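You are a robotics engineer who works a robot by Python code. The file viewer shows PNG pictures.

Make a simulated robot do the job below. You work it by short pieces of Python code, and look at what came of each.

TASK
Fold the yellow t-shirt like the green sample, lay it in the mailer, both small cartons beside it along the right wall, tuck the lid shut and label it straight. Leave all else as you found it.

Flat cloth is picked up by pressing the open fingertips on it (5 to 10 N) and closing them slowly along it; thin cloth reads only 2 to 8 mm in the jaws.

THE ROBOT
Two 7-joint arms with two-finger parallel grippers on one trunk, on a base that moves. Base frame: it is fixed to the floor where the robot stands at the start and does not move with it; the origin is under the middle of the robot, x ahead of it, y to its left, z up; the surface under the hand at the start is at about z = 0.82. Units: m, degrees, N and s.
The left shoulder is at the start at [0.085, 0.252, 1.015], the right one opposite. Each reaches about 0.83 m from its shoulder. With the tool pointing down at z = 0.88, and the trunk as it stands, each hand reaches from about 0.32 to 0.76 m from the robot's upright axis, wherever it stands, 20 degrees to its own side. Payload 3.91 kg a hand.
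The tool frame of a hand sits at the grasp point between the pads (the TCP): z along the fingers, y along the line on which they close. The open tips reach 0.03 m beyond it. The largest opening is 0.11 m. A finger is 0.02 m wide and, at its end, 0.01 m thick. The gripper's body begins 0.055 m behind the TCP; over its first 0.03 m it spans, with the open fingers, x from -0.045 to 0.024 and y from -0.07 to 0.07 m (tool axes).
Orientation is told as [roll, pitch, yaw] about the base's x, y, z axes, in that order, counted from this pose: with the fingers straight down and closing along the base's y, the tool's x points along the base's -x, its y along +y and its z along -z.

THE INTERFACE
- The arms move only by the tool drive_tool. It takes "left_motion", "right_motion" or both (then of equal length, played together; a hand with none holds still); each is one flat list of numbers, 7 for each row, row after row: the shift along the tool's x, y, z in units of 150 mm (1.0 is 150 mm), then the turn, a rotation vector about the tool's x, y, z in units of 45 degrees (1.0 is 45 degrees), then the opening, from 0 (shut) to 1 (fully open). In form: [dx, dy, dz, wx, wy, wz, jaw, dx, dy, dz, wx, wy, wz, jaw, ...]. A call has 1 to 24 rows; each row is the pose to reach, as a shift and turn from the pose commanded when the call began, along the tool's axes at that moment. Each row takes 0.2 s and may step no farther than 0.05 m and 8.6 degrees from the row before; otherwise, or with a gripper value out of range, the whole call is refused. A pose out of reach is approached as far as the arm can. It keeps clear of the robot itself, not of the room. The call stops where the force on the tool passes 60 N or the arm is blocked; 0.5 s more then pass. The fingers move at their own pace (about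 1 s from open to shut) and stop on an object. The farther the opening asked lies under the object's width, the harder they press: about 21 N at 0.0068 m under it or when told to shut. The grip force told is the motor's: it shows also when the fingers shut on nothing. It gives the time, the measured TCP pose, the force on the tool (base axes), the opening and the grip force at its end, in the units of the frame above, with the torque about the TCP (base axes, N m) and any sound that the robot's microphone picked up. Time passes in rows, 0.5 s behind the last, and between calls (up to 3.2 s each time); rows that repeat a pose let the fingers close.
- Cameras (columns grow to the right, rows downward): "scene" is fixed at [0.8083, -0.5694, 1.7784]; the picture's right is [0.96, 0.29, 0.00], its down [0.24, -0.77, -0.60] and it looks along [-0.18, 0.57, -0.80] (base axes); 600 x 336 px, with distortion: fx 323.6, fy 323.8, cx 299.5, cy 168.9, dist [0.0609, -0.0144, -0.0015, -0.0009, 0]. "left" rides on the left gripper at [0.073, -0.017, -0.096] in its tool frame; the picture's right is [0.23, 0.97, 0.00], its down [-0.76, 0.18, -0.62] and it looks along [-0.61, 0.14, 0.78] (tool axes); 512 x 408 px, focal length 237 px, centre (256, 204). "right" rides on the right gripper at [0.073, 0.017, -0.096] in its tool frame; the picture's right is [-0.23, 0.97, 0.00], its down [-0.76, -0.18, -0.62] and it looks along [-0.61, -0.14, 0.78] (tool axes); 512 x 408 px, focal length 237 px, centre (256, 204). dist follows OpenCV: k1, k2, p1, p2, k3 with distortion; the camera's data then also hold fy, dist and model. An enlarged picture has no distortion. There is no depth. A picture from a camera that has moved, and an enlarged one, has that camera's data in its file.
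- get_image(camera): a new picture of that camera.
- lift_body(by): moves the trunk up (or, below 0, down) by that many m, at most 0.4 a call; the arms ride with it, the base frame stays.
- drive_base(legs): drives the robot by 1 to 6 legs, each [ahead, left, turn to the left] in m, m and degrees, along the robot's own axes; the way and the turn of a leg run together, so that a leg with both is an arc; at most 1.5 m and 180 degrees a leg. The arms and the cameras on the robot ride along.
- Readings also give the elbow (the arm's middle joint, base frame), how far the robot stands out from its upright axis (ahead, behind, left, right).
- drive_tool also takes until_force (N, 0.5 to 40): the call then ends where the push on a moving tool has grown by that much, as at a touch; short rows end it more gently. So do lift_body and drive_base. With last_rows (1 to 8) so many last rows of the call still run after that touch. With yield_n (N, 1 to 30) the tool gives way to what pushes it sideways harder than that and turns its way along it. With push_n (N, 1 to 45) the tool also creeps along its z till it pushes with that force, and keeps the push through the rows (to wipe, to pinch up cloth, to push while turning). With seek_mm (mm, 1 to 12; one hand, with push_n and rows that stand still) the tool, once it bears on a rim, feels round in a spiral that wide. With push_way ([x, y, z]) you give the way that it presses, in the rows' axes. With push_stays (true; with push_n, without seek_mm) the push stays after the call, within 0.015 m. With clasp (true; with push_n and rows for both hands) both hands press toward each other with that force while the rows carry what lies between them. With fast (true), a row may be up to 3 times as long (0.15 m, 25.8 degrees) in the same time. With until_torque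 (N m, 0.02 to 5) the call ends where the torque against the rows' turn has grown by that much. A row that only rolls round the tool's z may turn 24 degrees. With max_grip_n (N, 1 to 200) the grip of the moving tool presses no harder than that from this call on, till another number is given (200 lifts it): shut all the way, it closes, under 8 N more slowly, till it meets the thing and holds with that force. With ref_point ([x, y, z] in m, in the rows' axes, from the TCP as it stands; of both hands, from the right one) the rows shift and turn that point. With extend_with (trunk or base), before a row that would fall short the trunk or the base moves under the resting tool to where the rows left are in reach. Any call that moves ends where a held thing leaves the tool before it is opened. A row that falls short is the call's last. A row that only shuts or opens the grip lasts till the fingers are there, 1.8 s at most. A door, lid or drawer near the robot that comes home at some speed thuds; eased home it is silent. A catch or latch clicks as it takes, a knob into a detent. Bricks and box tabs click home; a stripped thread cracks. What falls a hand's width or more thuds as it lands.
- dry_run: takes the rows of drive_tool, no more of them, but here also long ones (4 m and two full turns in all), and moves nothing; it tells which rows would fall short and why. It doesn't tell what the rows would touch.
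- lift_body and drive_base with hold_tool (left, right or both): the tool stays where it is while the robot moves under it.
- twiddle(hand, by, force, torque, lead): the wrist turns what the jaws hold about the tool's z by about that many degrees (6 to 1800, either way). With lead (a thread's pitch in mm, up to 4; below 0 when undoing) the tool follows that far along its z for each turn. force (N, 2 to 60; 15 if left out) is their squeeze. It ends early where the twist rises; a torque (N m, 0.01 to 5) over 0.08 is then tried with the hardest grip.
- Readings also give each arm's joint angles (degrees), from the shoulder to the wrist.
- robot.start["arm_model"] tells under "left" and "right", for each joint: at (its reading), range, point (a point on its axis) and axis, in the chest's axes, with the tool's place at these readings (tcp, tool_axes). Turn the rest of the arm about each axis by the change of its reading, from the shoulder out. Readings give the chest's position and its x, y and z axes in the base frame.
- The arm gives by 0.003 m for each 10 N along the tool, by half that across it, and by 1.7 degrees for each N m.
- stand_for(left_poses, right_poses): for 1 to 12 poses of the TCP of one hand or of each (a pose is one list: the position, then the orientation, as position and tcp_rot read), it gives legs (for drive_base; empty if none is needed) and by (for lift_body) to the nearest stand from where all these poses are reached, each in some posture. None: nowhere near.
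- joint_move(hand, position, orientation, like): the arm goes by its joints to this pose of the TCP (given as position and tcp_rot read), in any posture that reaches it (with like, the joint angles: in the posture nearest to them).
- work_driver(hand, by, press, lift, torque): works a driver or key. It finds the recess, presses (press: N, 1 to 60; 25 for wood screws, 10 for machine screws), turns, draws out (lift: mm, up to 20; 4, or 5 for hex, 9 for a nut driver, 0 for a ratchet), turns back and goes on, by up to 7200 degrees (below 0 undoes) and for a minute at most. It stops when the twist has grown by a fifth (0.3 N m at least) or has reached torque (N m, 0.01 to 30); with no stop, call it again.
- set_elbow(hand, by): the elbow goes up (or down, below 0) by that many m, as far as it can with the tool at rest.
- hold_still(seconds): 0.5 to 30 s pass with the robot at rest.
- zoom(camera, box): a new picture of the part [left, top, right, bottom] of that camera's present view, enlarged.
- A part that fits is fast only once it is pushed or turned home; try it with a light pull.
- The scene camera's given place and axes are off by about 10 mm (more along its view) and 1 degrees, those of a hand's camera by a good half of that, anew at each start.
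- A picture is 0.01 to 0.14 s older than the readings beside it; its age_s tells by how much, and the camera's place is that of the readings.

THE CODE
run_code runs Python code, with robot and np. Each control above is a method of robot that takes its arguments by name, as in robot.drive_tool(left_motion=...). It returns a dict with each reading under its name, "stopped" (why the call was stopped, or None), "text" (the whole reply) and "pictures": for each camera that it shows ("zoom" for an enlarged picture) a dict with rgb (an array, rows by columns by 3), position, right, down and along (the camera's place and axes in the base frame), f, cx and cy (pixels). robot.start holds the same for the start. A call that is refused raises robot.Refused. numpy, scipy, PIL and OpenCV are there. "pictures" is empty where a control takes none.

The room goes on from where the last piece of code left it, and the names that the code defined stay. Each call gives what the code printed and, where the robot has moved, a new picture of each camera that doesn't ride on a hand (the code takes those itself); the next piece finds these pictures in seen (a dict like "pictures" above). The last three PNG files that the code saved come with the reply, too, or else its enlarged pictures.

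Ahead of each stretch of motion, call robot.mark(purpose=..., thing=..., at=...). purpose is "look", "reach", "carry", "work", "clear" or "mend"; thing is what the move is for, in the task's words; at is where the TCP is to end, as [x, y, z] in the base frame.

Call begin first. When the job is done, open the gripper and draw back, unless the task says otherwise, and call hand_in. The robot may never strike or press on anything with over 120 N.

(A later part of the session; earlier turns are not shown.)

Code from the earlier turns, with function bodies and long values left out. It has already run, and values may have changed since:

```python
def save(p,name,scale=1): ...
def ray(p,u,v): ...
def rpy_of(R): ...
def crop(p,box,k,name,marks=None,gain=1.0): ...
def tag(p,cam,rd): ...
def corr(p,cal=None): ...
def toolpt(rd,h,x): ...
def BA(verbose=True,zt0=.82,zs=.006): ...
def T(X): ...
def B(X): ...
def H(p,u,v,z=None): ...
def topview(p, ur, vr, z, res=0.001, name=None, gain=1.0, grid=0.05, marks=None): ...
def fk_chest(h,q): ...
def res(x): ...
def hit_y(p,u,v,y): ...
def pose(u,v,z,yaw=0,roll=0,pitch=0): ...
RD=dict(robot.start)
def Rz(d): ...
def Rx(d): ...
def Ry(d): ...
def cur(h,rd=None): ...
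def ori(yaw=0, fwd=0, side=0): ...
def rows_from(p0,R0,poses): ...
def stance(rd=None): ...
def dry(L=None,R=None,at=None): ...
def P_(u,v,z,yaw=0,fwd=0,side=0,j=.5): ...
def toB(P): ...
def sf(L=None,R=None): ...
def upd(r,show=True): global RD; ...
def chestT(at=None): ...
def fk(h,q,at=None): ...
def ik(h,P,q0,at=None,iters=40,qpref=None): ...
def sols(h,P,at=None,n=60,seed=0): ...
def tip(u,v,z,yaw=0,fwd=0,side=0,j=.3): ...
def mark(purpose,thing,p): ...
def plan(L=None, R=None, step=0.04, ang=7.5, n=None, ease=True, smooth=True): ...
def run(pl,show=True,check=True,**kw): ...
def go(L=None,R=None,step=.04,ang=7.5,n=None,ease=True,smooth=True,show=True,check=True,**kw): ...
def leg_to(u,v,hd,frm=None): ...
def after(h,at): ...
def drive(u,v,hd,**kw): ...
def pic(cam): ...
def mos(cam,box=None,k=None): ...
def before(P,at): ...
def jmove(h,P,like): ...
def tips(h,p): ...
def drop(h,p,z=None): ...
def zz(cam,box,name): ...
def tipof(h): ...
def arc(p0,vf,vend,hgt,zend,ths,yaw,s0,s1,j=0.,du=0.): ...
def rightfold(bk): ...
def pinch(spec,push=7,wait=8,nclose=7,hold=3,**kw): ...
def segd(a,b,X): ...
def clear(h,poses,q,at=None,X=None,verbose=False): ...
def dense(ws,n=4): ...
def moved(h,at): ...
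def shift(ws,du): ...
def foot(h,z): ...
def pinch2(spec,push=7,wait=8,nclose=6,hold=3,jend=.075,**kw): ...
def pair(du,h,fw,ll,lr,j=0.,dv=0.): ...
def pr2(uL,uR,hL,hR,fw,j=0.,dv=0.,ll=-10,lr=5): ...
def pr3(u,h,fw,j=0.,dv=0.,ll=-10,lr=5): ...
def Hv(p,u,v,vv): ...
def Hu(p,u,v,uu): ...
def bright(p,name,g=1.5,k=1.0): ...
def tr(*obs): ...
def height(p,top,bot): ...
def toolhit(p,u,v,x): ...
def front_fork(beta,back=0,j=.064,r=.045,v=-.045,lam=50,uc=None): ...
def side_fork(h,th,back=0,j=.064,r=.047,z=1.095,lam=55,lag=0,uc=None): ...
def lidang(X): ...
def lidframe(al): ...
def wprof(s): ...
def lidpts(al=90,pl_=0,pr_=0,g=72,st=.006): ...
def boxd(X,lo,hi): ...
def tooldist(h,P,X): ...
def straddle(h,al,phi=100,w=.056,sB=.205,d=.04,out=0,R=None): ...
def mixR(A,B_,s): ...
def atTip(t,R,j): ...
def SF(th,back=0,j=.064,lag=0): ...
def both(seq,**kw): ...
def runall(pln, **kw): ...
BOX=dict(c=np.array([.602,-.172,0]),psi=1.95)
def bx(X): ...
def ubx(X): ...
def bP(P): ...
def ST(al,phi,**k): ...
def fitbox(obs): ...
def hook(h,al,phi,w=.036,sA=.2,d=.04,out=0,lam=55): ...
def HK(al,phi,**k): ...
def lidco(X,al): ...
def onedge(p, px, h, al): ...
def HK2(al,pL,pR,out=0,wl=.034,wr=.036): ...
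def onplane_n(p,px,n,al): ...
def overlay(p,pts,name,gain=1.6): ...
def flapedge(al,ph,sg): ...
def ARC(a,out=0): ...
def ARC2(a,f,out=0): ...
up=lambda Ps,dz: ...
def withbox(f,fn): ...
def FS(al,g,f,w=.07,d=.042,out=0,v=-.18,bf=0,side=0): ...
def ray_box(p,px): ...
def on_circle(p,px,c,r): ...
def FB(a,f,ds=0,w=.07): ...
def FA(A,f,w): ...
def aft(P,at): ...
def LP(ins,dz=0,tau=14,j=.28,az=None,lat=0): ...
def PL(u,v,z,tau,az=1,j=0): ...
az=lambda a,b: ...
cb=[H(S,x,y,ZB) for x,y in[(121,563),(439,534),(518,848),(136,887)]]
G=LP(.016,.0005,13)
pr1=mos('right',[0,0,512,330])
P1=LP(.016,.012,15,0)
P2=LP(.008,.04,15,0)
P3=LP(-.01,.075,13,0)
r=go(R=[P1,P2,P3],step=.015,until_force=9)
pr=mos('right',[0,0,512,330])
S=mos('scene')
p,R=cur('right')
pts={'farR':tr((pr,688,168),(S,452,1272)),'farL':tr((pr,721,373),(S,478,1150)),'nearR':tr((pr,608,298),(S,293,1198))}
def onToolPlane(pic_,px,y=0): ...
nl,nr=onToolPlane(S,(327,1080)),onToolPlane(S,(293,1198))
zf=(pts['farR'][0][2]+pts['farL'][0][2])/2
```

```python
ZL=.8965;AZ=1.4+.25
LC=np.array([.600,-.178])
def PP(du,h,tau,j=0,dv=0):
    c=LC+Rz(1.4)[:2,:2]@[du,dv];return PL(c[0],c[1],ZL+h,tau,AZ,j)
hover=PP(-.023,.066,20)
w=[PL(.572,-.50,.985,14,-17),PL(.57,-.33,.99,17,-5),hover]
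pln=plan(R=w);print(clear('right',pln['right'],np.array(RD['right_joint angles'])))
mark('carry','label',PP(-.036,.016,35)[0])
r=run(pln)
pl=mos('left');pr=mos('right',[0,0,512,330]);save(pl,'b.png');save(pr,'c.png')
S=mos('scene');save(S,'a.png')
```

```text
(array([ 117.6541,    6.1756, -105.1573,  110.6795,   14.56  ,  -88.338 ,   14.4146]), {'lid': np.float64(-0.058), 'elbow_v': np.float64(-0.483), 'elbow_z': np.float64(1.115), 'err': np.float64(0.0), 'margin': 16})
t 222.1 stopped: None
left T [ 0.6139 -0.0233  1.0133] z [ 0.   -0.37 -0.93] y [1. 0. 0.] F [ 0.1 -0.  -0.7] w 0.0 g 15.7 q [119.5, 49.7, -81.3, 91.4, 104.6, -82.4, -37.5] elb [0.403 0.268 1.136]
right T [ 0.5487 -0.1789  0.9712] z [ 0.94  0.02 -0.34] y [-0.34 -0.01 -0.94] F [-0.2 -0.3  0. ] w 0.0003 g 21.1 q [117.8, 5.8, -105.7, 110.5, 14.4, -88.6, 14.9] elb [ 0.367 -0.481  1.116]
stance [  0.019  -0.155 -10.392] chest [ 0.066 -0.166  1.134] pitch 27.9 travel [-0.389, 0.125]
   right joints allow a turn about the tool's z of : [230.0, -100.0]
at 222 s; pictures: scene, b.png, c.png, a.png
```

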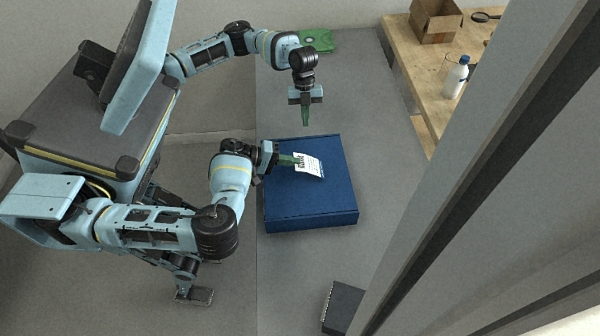

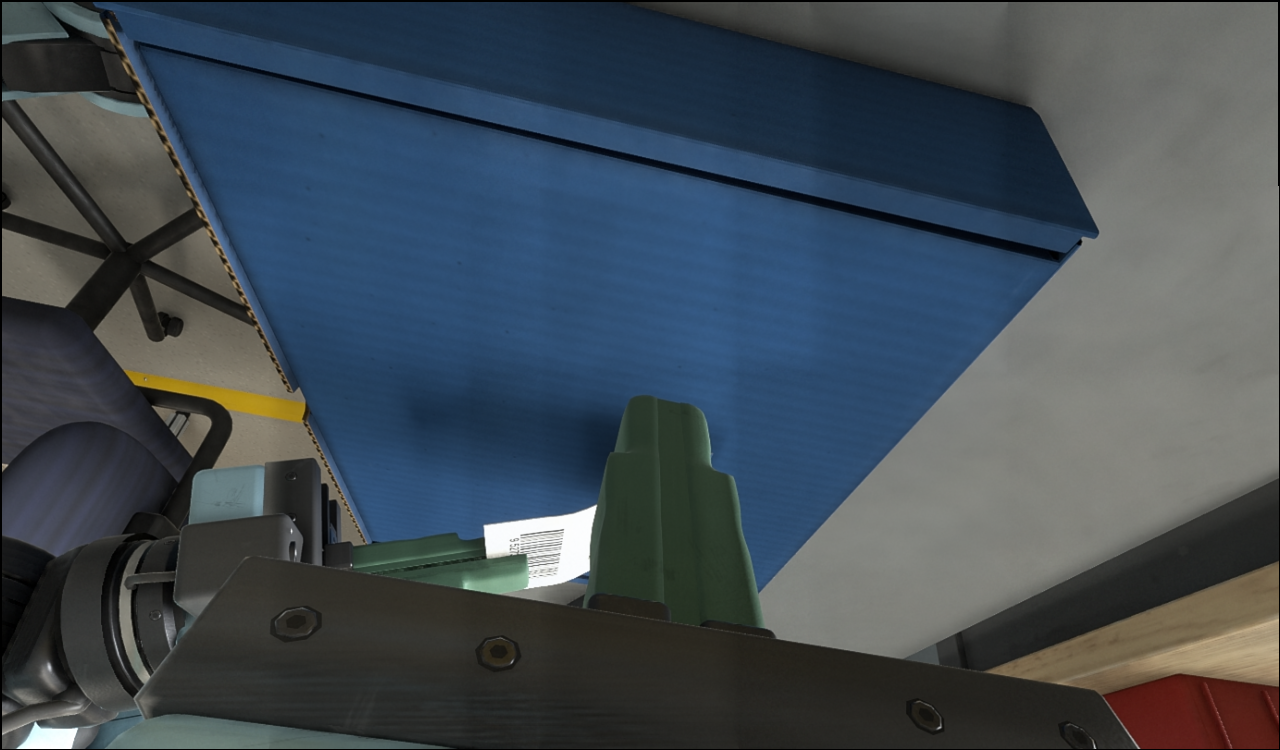

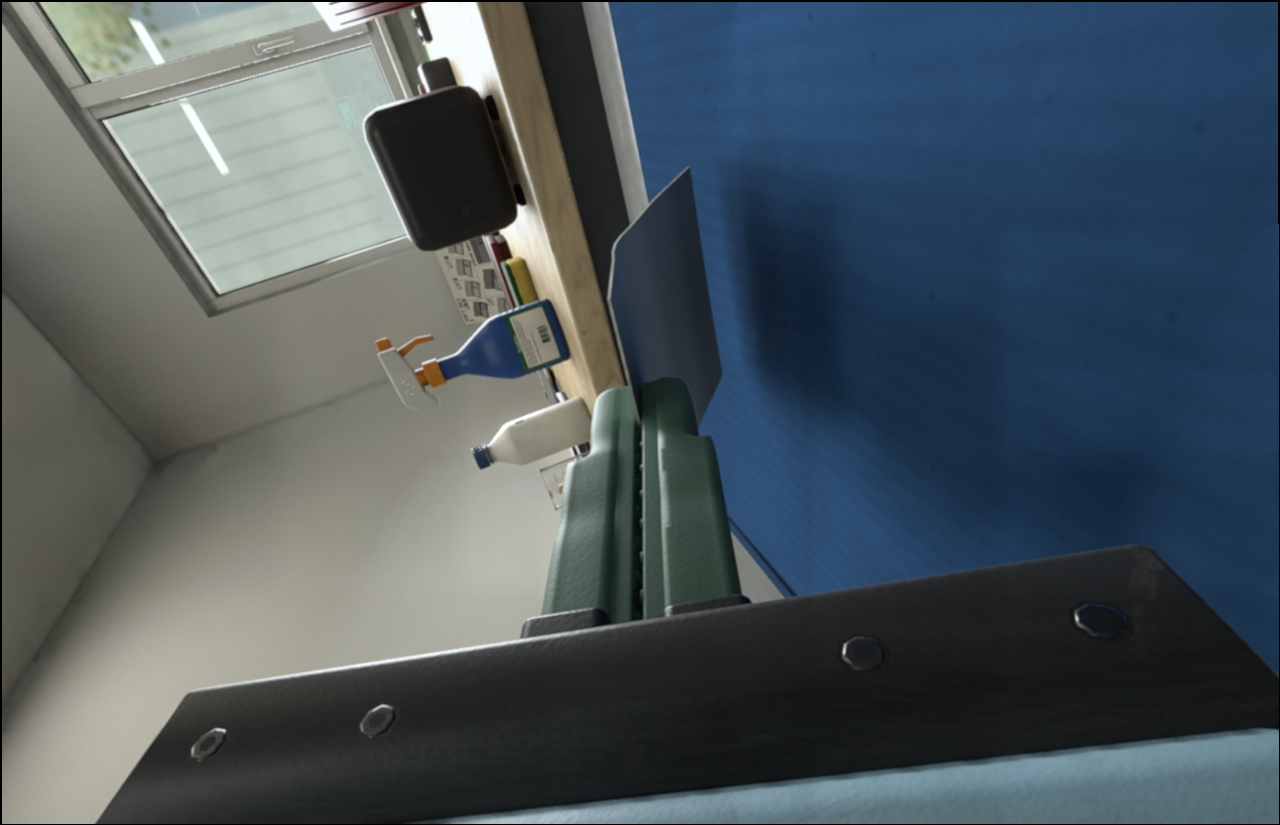

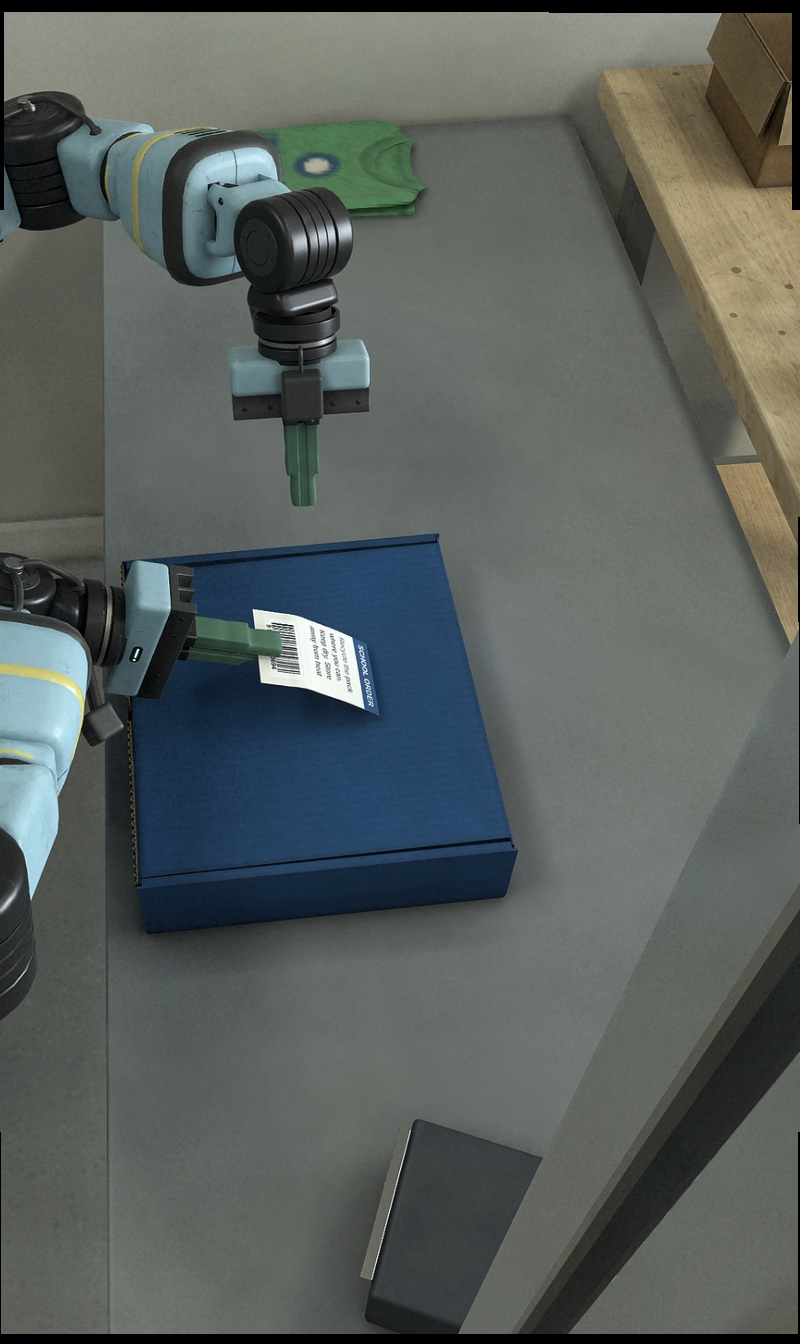

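```python
z=zz('scene',[285,145,335,185],'a.png')
fr=tr((pr,689,167),(S,379,715));fl=tr((pr,722,374),(S,364,642));print(fr,fl)
zf=(fr[0][2]+fl[0][2])/2
print('far edge az',az(H(S,379,715,zf),H(S,364,642,zf))-90,az(fr[0],fl[0])-90,'near edge',az(H(S,261,683,.968),H(S,253,610,.968))-90)
p,R=cur('right');print('hand',np.degrees(np.arctan2(R[1,2],R[0,2])),R[:,0],tipof('right'),((fr[0]-p)@R).round(4),((fl[0]-p)@R).round(4))
```

```text
(array([ 0.6591, -0.2138,  0.9078]), [0.0015, 0.0015]) (array([ 0.6561, -0.1384,  0.9092]), [0.0001, 0.0001])
far edge az 1.947167248231409 2.346510535477293 near edge 0.5787921808603613
hand 1.3718331033699007 [ 0.0246 -0.9997  0.0017] [ 0.5769 -0.1782  0.961 ] [0.0375 0.0226 0.1246] [-0.038   0.0216  0.1229]
at 222 s; pictures: a.png
```

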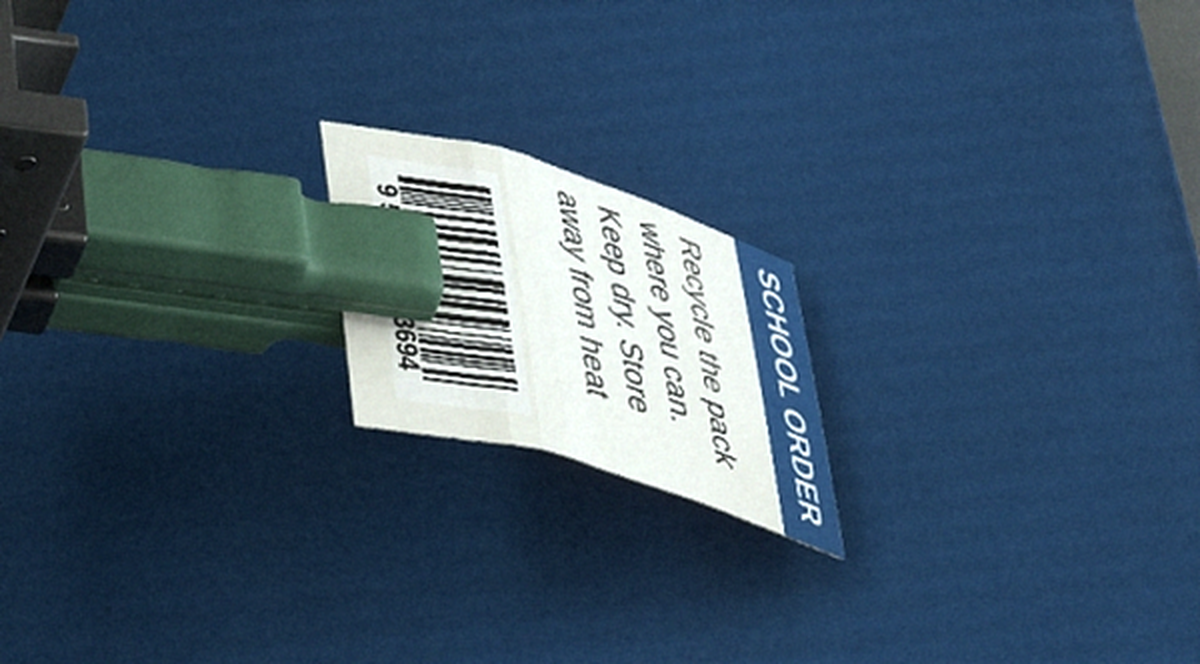

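```python
def LT(du,dv,h,j=0,fwd=0,side=0):
    c=LC+Rz(1.4)[:2,:2]@[du,dv];R=Rz(1.4)@ori(-90,fwd,side);return atTip([c[0],c[1],ZL+h],R,j)
wr=[PP(-.0235,.053,20),PP(-.030,.043,24.5),PP(-.0345,.032,29),PP(-.0368,.0135,38)]
wl=[LT(.025,.11,.083,0,-2,-18),LT(.032,.07,.07,0,-4,-13),LT(.035,.03,.05,0,-5,-8),LT(.035,0,.018,0,-5,-4)]
pln=plan(wl,wr,step=.022,ang=4)
def bodypts(P): return np.array([P[0]+P[1]@[x,y,z] for x in(-.045,0,.024) for y in np.linspace(-.07,.07,8) for z in(-.055,-.085,-.12)]+[P[0]+P[1]@[0,y,z] for y in(-.012,.012) for z in(.03,0,-.03)])
print(min(tooldist('left',a,bodypts(b)).min() for a,b in zip(pln['left'],pln['right'])),min(bodypts(b)[:-6,2].min() for b in pln['right'])-ZL,len(pln['left']))
r=run(pln,show=False);print(r['stopped'],RD['right_contact_force'])
S1=mos('scene',[270,120,370,200],6);save(S1,'b.png')
if not r['stopped']:
    mark('work','label',LT(.035,0,0,0,-5,-4)[0])
    r=go(L=[LT(.035,0,-.008,0,-5,-4)],step=.006,until_force=8)
pr=mos('right',[0,0,512,330]);save(pr,'c.png')
S=mos('scene');save(S,'a.png')
```

```text
0.03402388648814178 0.010670472650210372 10
None [0.1, -0.4, 0.1]
t 226.3 stopped: stopped in row 6 (left hand): the force on the tool changed by as much as was asked; the commanded pose now lies on the row's line, as far along as the tool got
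left T [ 0.6372 -0.1748  0.9292] z [-0.08 -0.07 -0.99] y [ 1.    0.02 -0.08] F [0.6 0.2 0.8] w 0.0 g 15.6 q [117.1, 15.7, -90.4, 62.9, 95.9, -88.4, -31.6] elb [0.462 0.081 1.122]
right T [ 0.5395 -0.18    0.9293] z [ 0.79  0.03 -0.62] y [-0.62 -0.02 -0.79] F [-0.1 -0.2  0.1] w 0.0003 g 21.2 q [115.3, 6.9, -101.5, 107.2, 31.8, -82.7, 7.8] elb [ 0.366 -0.487  1.106]
stance [  0.019  -0.155 -10.392] chest [ 0.066 -0.166  1.136] pitch 27.7 travel [-0.39, 0.124]
   left joints allow a turn about the tool's z of : [140.0, -200.0]
   stopped in row 6 (left hand) : the force on the tool changed by as much as was asked; the commanded pose now lies on the row's line, as far along as the tool got
at 226 s; pictures: scene, b.png, c.png, a.png
```

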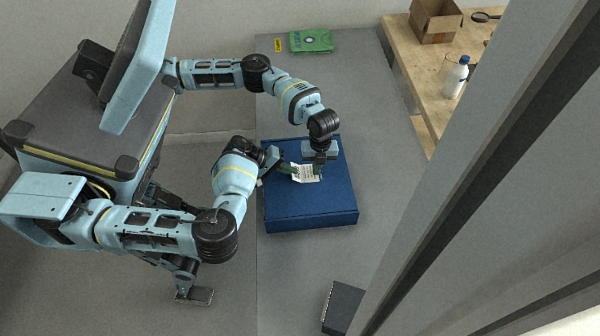

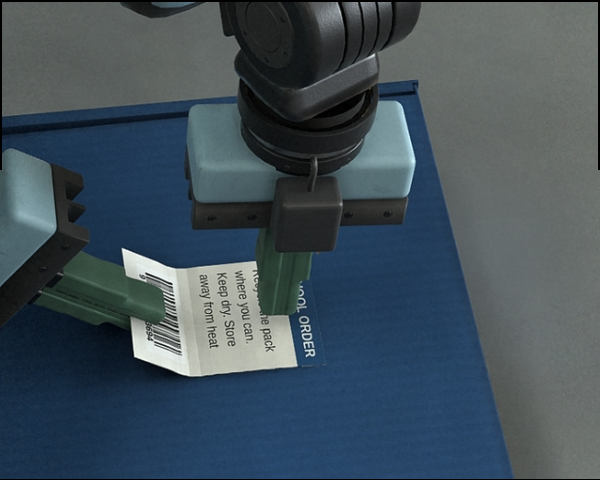

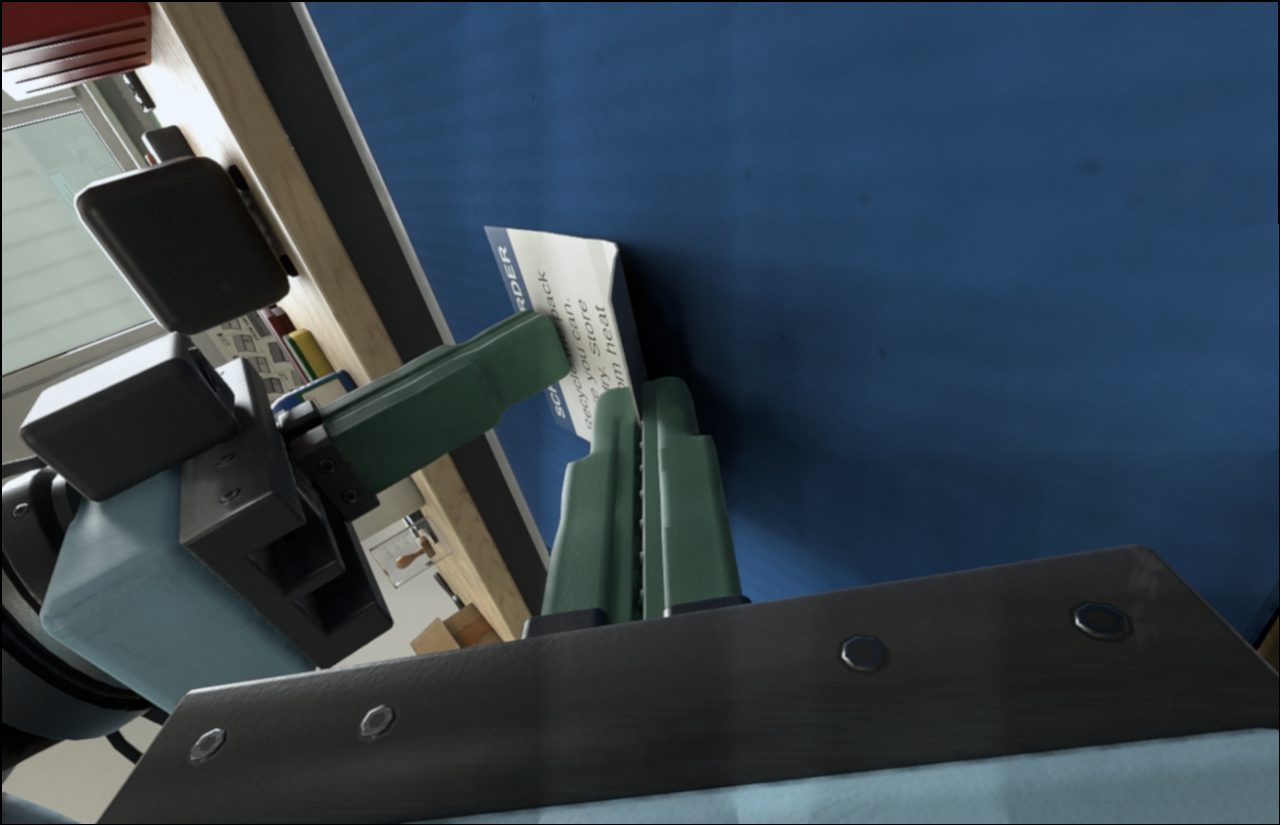

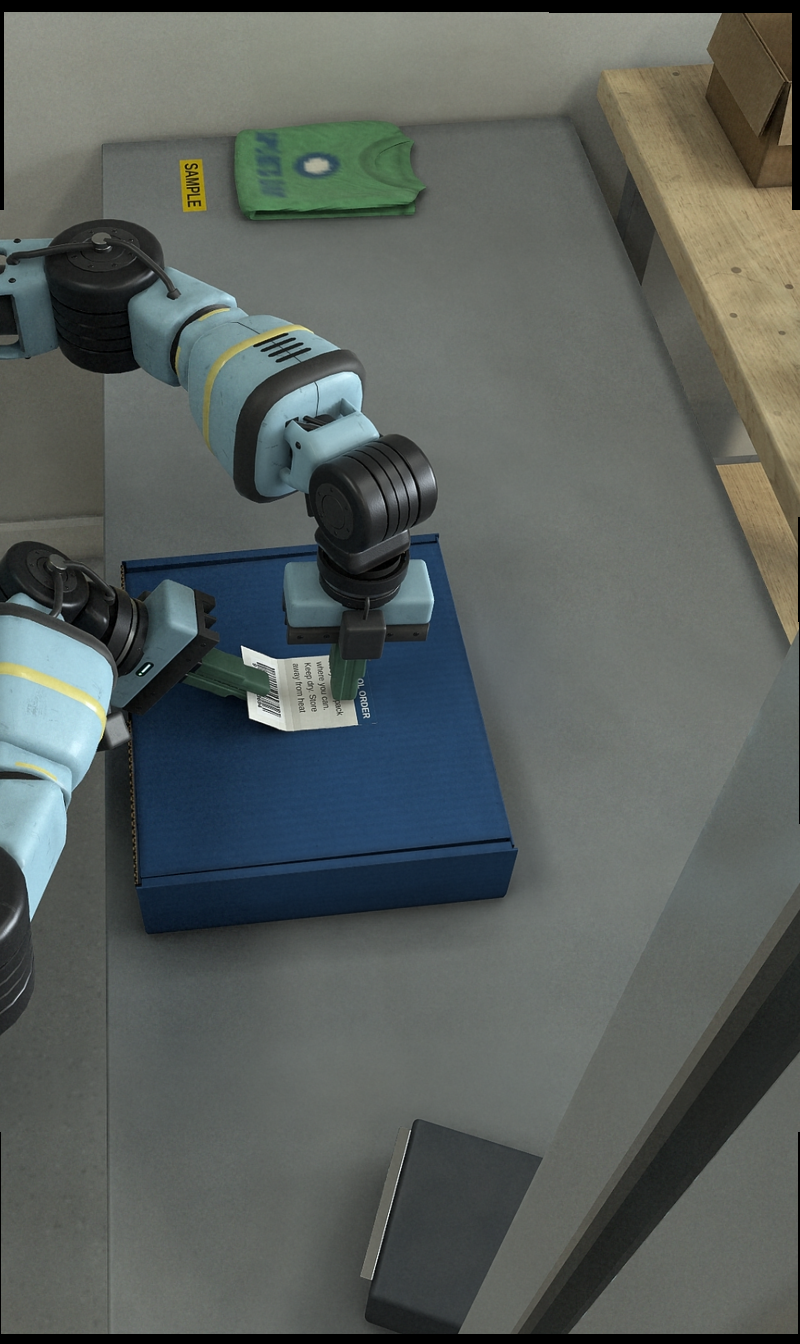

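```python
pL,RL=cur('left');Lp_=(pL+[0,0,-.0016],RL,0.)
pR,RR=cur('right');zt=RR[:,2]
park=(pR+np.array([-.11,-.06,.085]),RR,.3)
mark('clear','label',park[0])
rows_r=[(pR+[0,0,.001],RR,0.),(pR+[0,0,.002],RR,.118),(pR+[0,0,.002],RR,.118)]+[(pR+[0,0,.002]-d*zt+[-.3*d,0,0],RR,.118) for d in(.004,.011,.02)]
r=run({'left':[Lp_]*len(rows_r),'right':rows_r},show=False);print(r['stopped'],RD['left_contact_force'],RD['right_contact_force'],RD['right_width'])
pr1=mos('right',[0,0,512,330]);save(pr1,'b.png')
S=mos('scene',[270,120,370,200],6);save(S,'a.png')
```

```text
None [-0.3, -0.2, 3.6] [-0.1, -0.1, 0.1] 0.0133
at 228 s; pictures: scene, b.png, a.png
```

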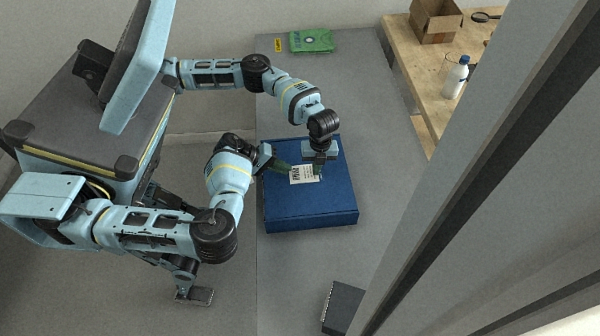

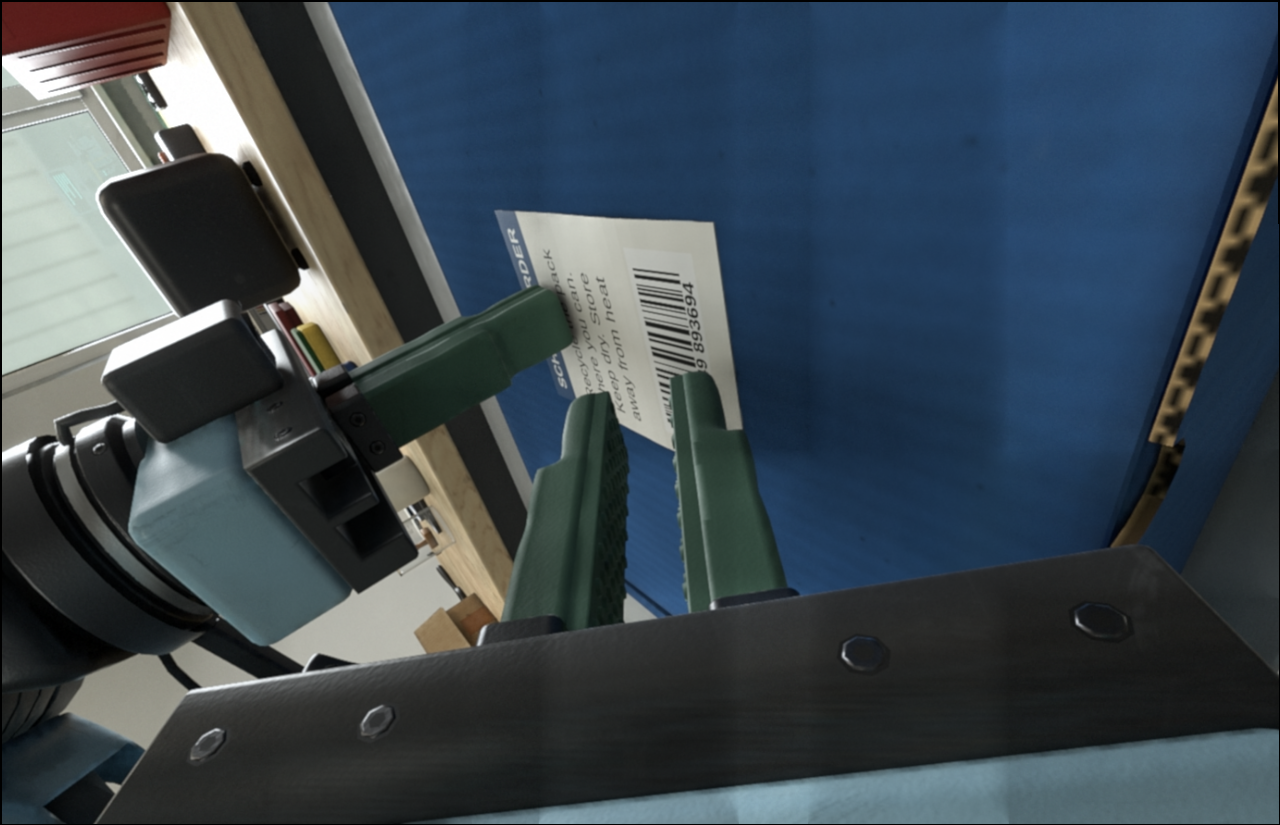

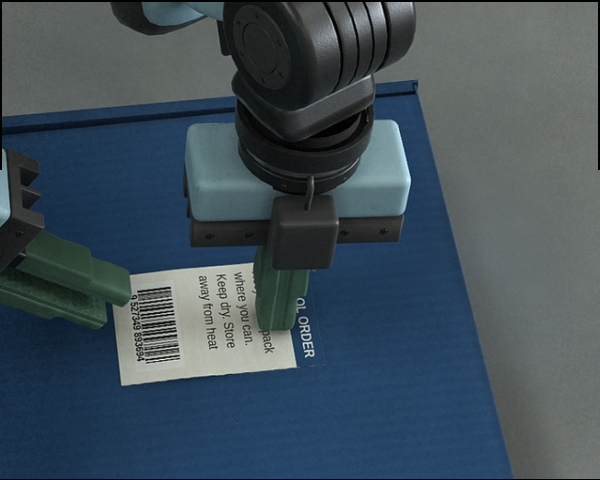

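```python
c1,c2=H(S,122,386,ZL),H(S,325,366,ZL);print(c1,c2,az(c1,c2))
LC=((c1+c2)/2)[:2]+Rz(1.4)[:2,:2]@[0,.038];print(LC)
HC=.8985-ZL
pR,RR=cur('right');park=(np.array([.41,-.27,1.03]),RR,.5)
mark('work','label',LT(0,0,HC)[0])
r=go(L=[LT(.035,0,HC+.008,0,-4,-3),LT(.012,0,HC+.012,0,-1,-1),LT(0,0,HC+.006)],R=[(pR+[-.035,-.01,.03],RR,.25),(pR+[-.075,-.05,.065],RR,.4),park],step=.03,show=False);print(r['stopped'])
def stroke(dv):
    D=HC-.0024
    rows=[LT(0,dv,HC+.001),LT(0,dv,D),LT(0,dv,D)]+[LT(0,dv,D,j) for j in(.16,.32,.48,.64,.8,.8)]
    return rows
r=run({'left':stroke(0)})
pl=mos('left');save(pl,'b.png')
S=mos('scene');save(S,'a.png')
```

```text
[ 0.544  -0.2194  0.8965] [ 0.6574 -0.2165  0.8965] 1.43534877128688
[ 0.5998 -0.18  ]
None
t 232.5 stopped: None
left T [ 0.5992 -0.1797  0.9273] z [ 0.   -0.01 -1.  ] y [1.   0.03 0.  ] F [-2.   0.6  3.1] w 0.0873 g 0.0 q [117.8, 18.5, -92.3, 77.4, 90.6, -87.5, -19.3] elb [0.462 0.098 1.128]
right T [ 0.4101 -0.2697  1.0302] z [ 0.79  0.03 -0.62] y [-0.62 -0.02 -0.79] F [-0.3 -0.1  0.2] w 0.0554 g 0.0 q [124.3, 23.2, -90.9, 142.3, 45.1, -100.8, 13.5] elb [ 0.331 -0.575  1.165]
stance [  0.019  -0.155 -10.392] chest [ 0.065 -0.166  1.137] pitch 27.5 travel [-0.39, 0.124]
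   left_mean force : [-1.4, -0.19, 3.48]
   right_mean force : [-0.16, -0.07, 0.07]
   left joints allow a turn about the tool's z of : [150.0, -190.0]
at 233 s; pictures: scene, b.png, a.png
```

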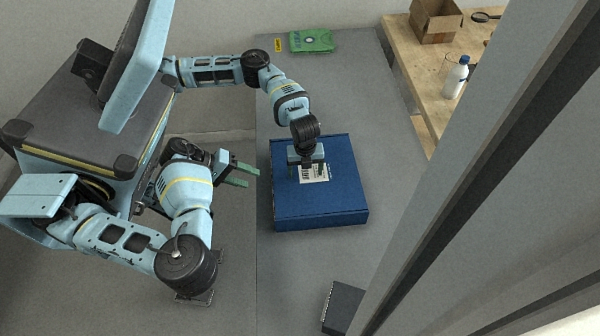

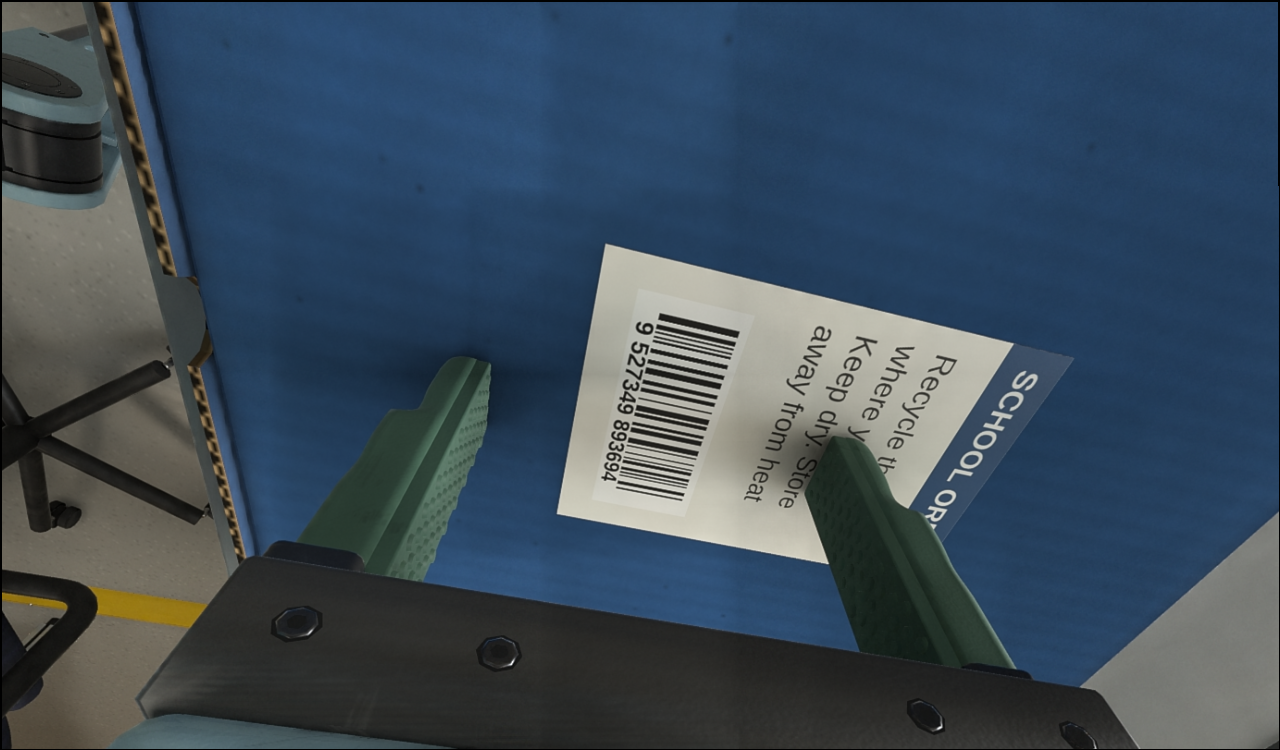

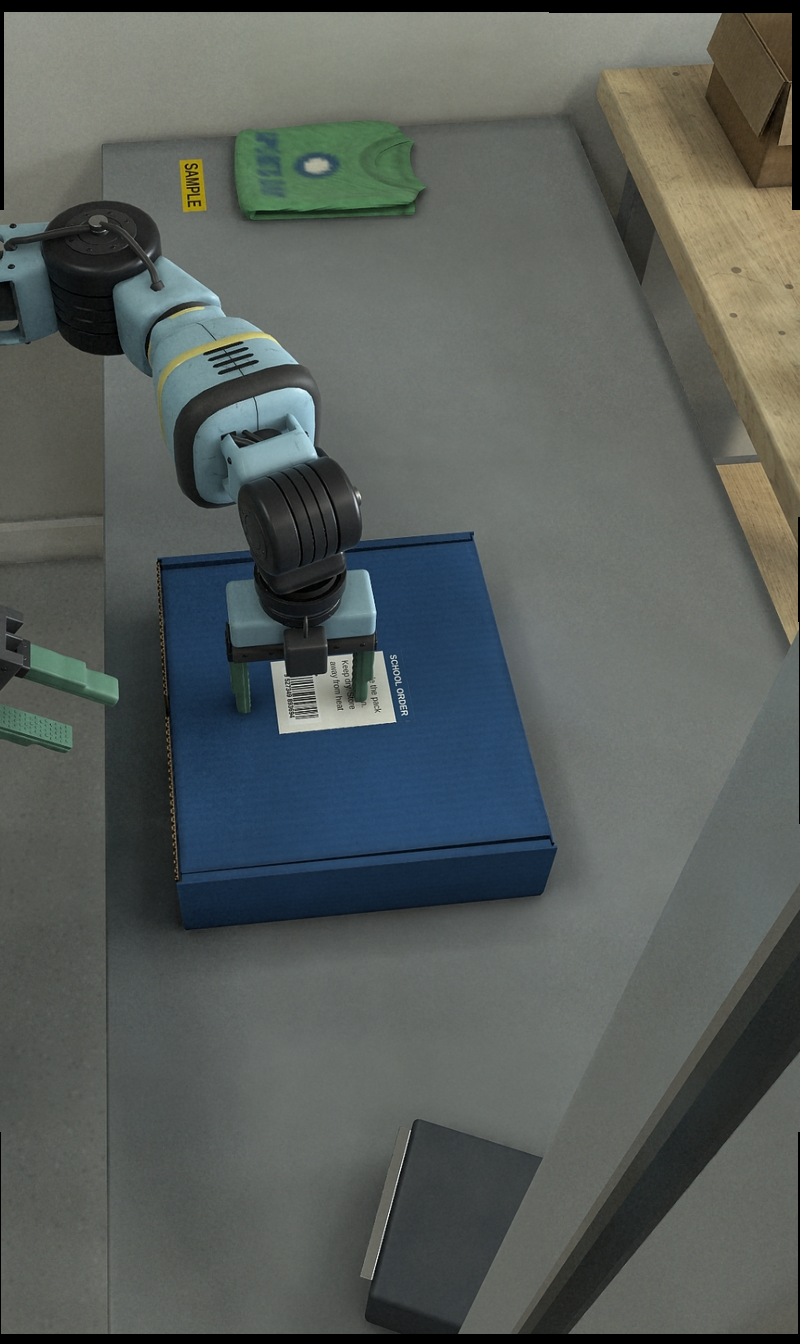

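```python
cs=[H(pl,x,y,ZL+.002) for x,y in[(605,244),(557,514),(1074,358)]];print(cs)
c1,c2=H(S,279,734,ZL),H(S,413,721,ZL);print(c1,c2,az(c1,c2))
LC=((cs[1]+cs[2])/2)[:2];print(LC,((c1+c2)/2)[:2]+Rz(1.4)[:2,:2]@[0,.038])
DN=.8933-ZL;UP=HC+.007
p0,R0=cur('left')
rows=[(p0+[0,0,.006],R0,.8),LT(-.018,-.008,UP+.002,.72,.4),LT(-.002,-.022,UP,.69,.4)]
def dab(dv,j,nxt=None):
    return [LT(0,dv,HC+.002,j,.4),LT(0,dv,DN,j,.4),LT(0,dv,DN,j,.4),LT(0,dv,DN,j,.4)]
rows+=dab(-.025,.69)
mark('work','label',LT(0,0,DN)[0])
r=run({'left':rows})
if not r['stopped']:
    rows=[LT(0,-.025,HC+.003,.69,.4),LT(0,-.012,UP,.69,.4)]+dab(0,.69)+[LT(0,0,HC+.003,.69,.4),LT(0,.012,UP,.69,.4)]+dab(.025,.69)
    r=run({'left':rows})
pl=mos('left');save(pl,'b.png')
S=mos('scene');save(S,'a.png')
```

```text
[array([ 0.5764, -0.1381,  0.8985]), array([ 0.5785, -0.2113,  0.8985]), array([ 0.6868, -0.1352,  0.8985])]
[ 0.5754 -0.219   0.8965] [ 0.688  -0.2164  0.8965] 1.3304867311635993
[ 0.6326 -0.1732] [ 0.6308 -0.1797]
t 234.1 stopped: None
left T [ 0.6335 -0.1984  0.9273] z [ 0.01 -0.   -1.  ] y [1.   0.02 0.01] F [ 0.7  1.4 10.4] w 0.076 g 0.0 q [117.1, 11.8, -91.5, 63.6, 89.8, -88.1, -26.9] elb [0.461 0.059 1.125]
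right T [ 0.4102 -0.2696  1.0294] z [ 0.79  0.03 -0.62] y [-0.62 -0.02 -0.79] F [-0.1 -0.1 -0.1] w 0.0554 g 0.1 q [124.2, 23.1, -91.0, 142.2, 45.0, -100.8, 13.5] elb [ 0.331 -0.575  1.165]
stance [  0.019  -0.155 -10.392] chest [ 0.065 -0.166  1.138] pitch 27.5 travel [-0.39, 0.124]
   left_mean force : [0.21, 1.25, 9.88]
   right_mean force : [-0.28, -0.12, -0.09]
   left joints allow a turn about the tool's z of : [140.0, -200.0]
t 236.6 stopped: None
left T [ 0.6312 -0.1506  0.9275] z [ 0.01 -0.   -1.  ] y [1.   0.02 0.01] F [-0.6 -3.8 15.4] w 0.0757 g 0.0 q [118.1, 20.5, -92.3, 72.6, 90.6, -87.5, -26.4] elb [0.461 0.109 1.127]
right T [ 0.4097 -0.2702  1.0299] z [ 0.79  0.03 -0.62] y [-0.62 -0.02 -0.79] F [ 0.1 -0.4 -0.1] w 0.0554 g 0.2 q [124.6, 23.1, -90.6, 142.3, 45.5, -100.9, 13.4] elb [ 0.331 -0.575  1.163]
stance [  0.019  -0.155 -10.392] chest [ 0.065 -0.167  1.135] pitch 27.7 travel [-0.39, 0.124]
   left_mean force : [0.83, -3.6, 15.61]
   right_mean force : [0.19, -0.27, -0.05]
   left joints allow a turn about the tool's z of : [140.0, -200.0]
at 237 s; pictures: scene, b.png, a.png
```

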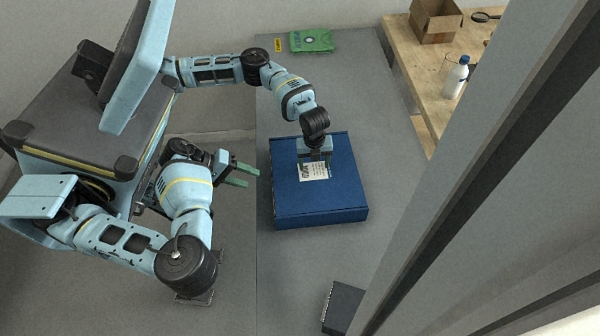

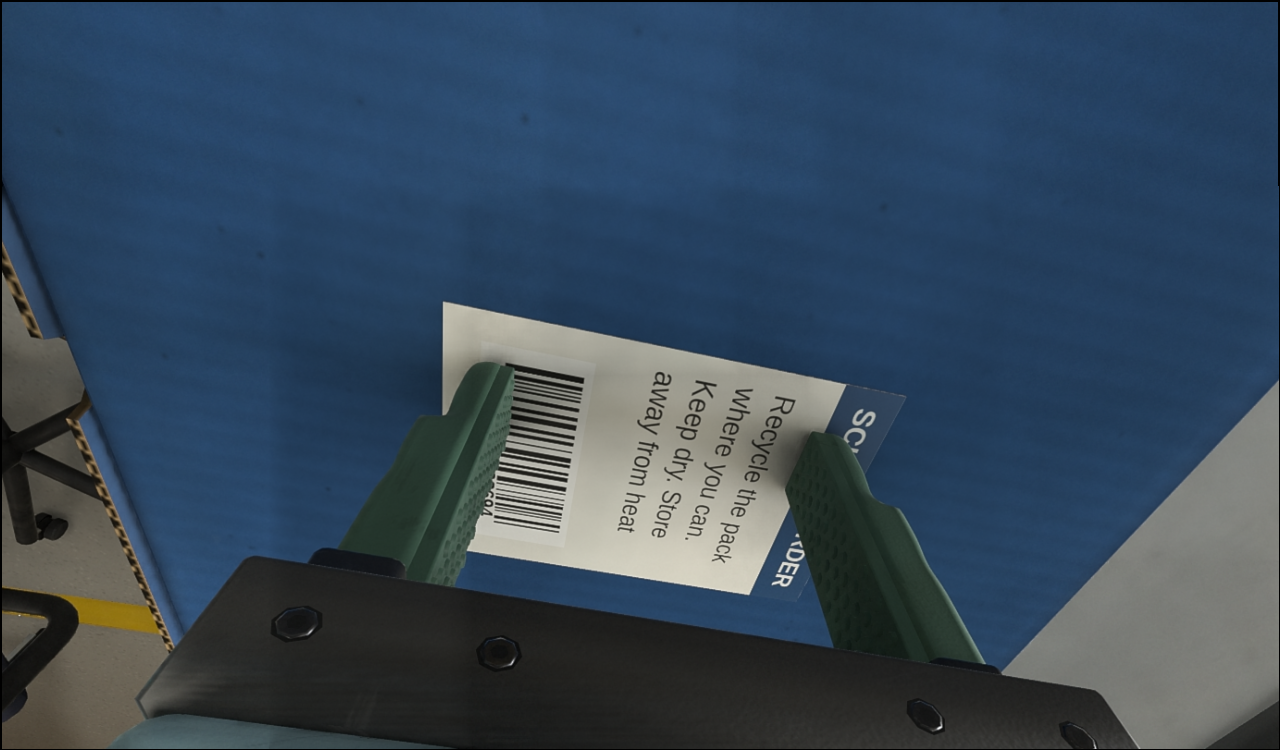

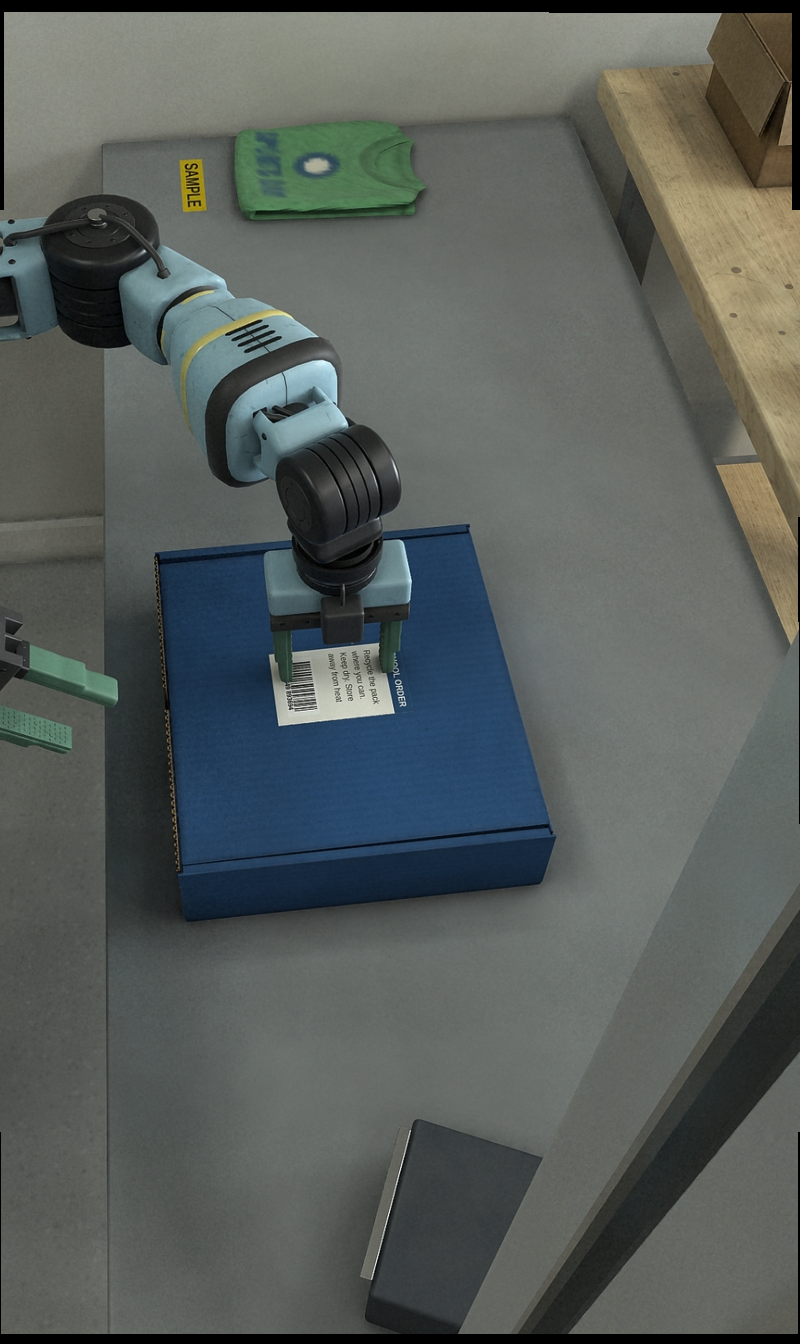

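```python
cs=[H(pl,x,y,ZL+.002) for x,y in[(443,302),(906,396)]];LC=((cs[0]+cs[1])/2)[:2]-Rz(1.4)[:2,:2]@[0,.038];print(LC)
p0,R0=cur('left')
rows=[(p0+[0,0,.009],R0,.69),(p0+[0,-.003,.016],R0,.5),LT(0,.005,HC+.012,.3,.4),LT(0,0,HC+.009,.18,.4),LT(0,0,HC+.004,.18,.4)]+[LT(0,0,DN+.0005,.18,.4)]*3
mark('work','label',LT(0,0,DN)[0])
r=run({'left':rows},show=False);print(r['stopped'],RD['left_contact_force'])
endL=tip(.53,.10,1.02,-90,5,-20,1.)
mark('clear','mailer',endL[0])
p0,R0=cur('left');pR,RR=cur('right')
r=go(L=[(p0+[0,0,.04],R0,.25),(p0+[-.02,.08,.10],mixR(R0,endL[1],.4),.7),endL],R=[(pR,RR,.6),(pR,RR,.85),(pR,RR,1.)])
pl=mos('left');pr=mos('right',[0,0,512,330]);save(pl,'b.png');save(pr,'c.png')
S=mos('scene');save(S,'a.png')
```

```text
[ 0.6331 -0.1651]
None [-3.6, 3.2, 24.0]
t 240.8 stopped: None
left T [0.5287 0.1091 1.0376] z [ 0.08 -0.34 -0.94] y [1.   0.03 0.07] F [ 0.3 -0.1 -0.6] w 0.1099 g 0.0 q [122.0, 76.2, -79.2, 112.2, 106.9, -85.9, -41.0] elb [0.29  0.371 1.141]
right T [ 0.4109 -0.2703  1.0304] z [ 0.79  0.03 -0.62] y [-0.62 -0.02 -0.79] F [ 0.1 -0.1  0.1] w 0.1099 g 0.1 q [124.5, 23.4, -90.5, 142.3, 45.5, -100.6, 13.2] elb [ 0.331 -0.576  1.164]
stance [  0.019  -0.155 -10.392] chest [ 0.066 -0.166  1.136] pitch 27.7 travel [-0.39, 0.124]
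   left joints allow a turn about the tool's z of : [130.0, -210.0]
   right joints allow a turn about the tool's z of : [170.0, -210.0]
at 241 s; pictures: scene, b.png, c.png, a.png
```

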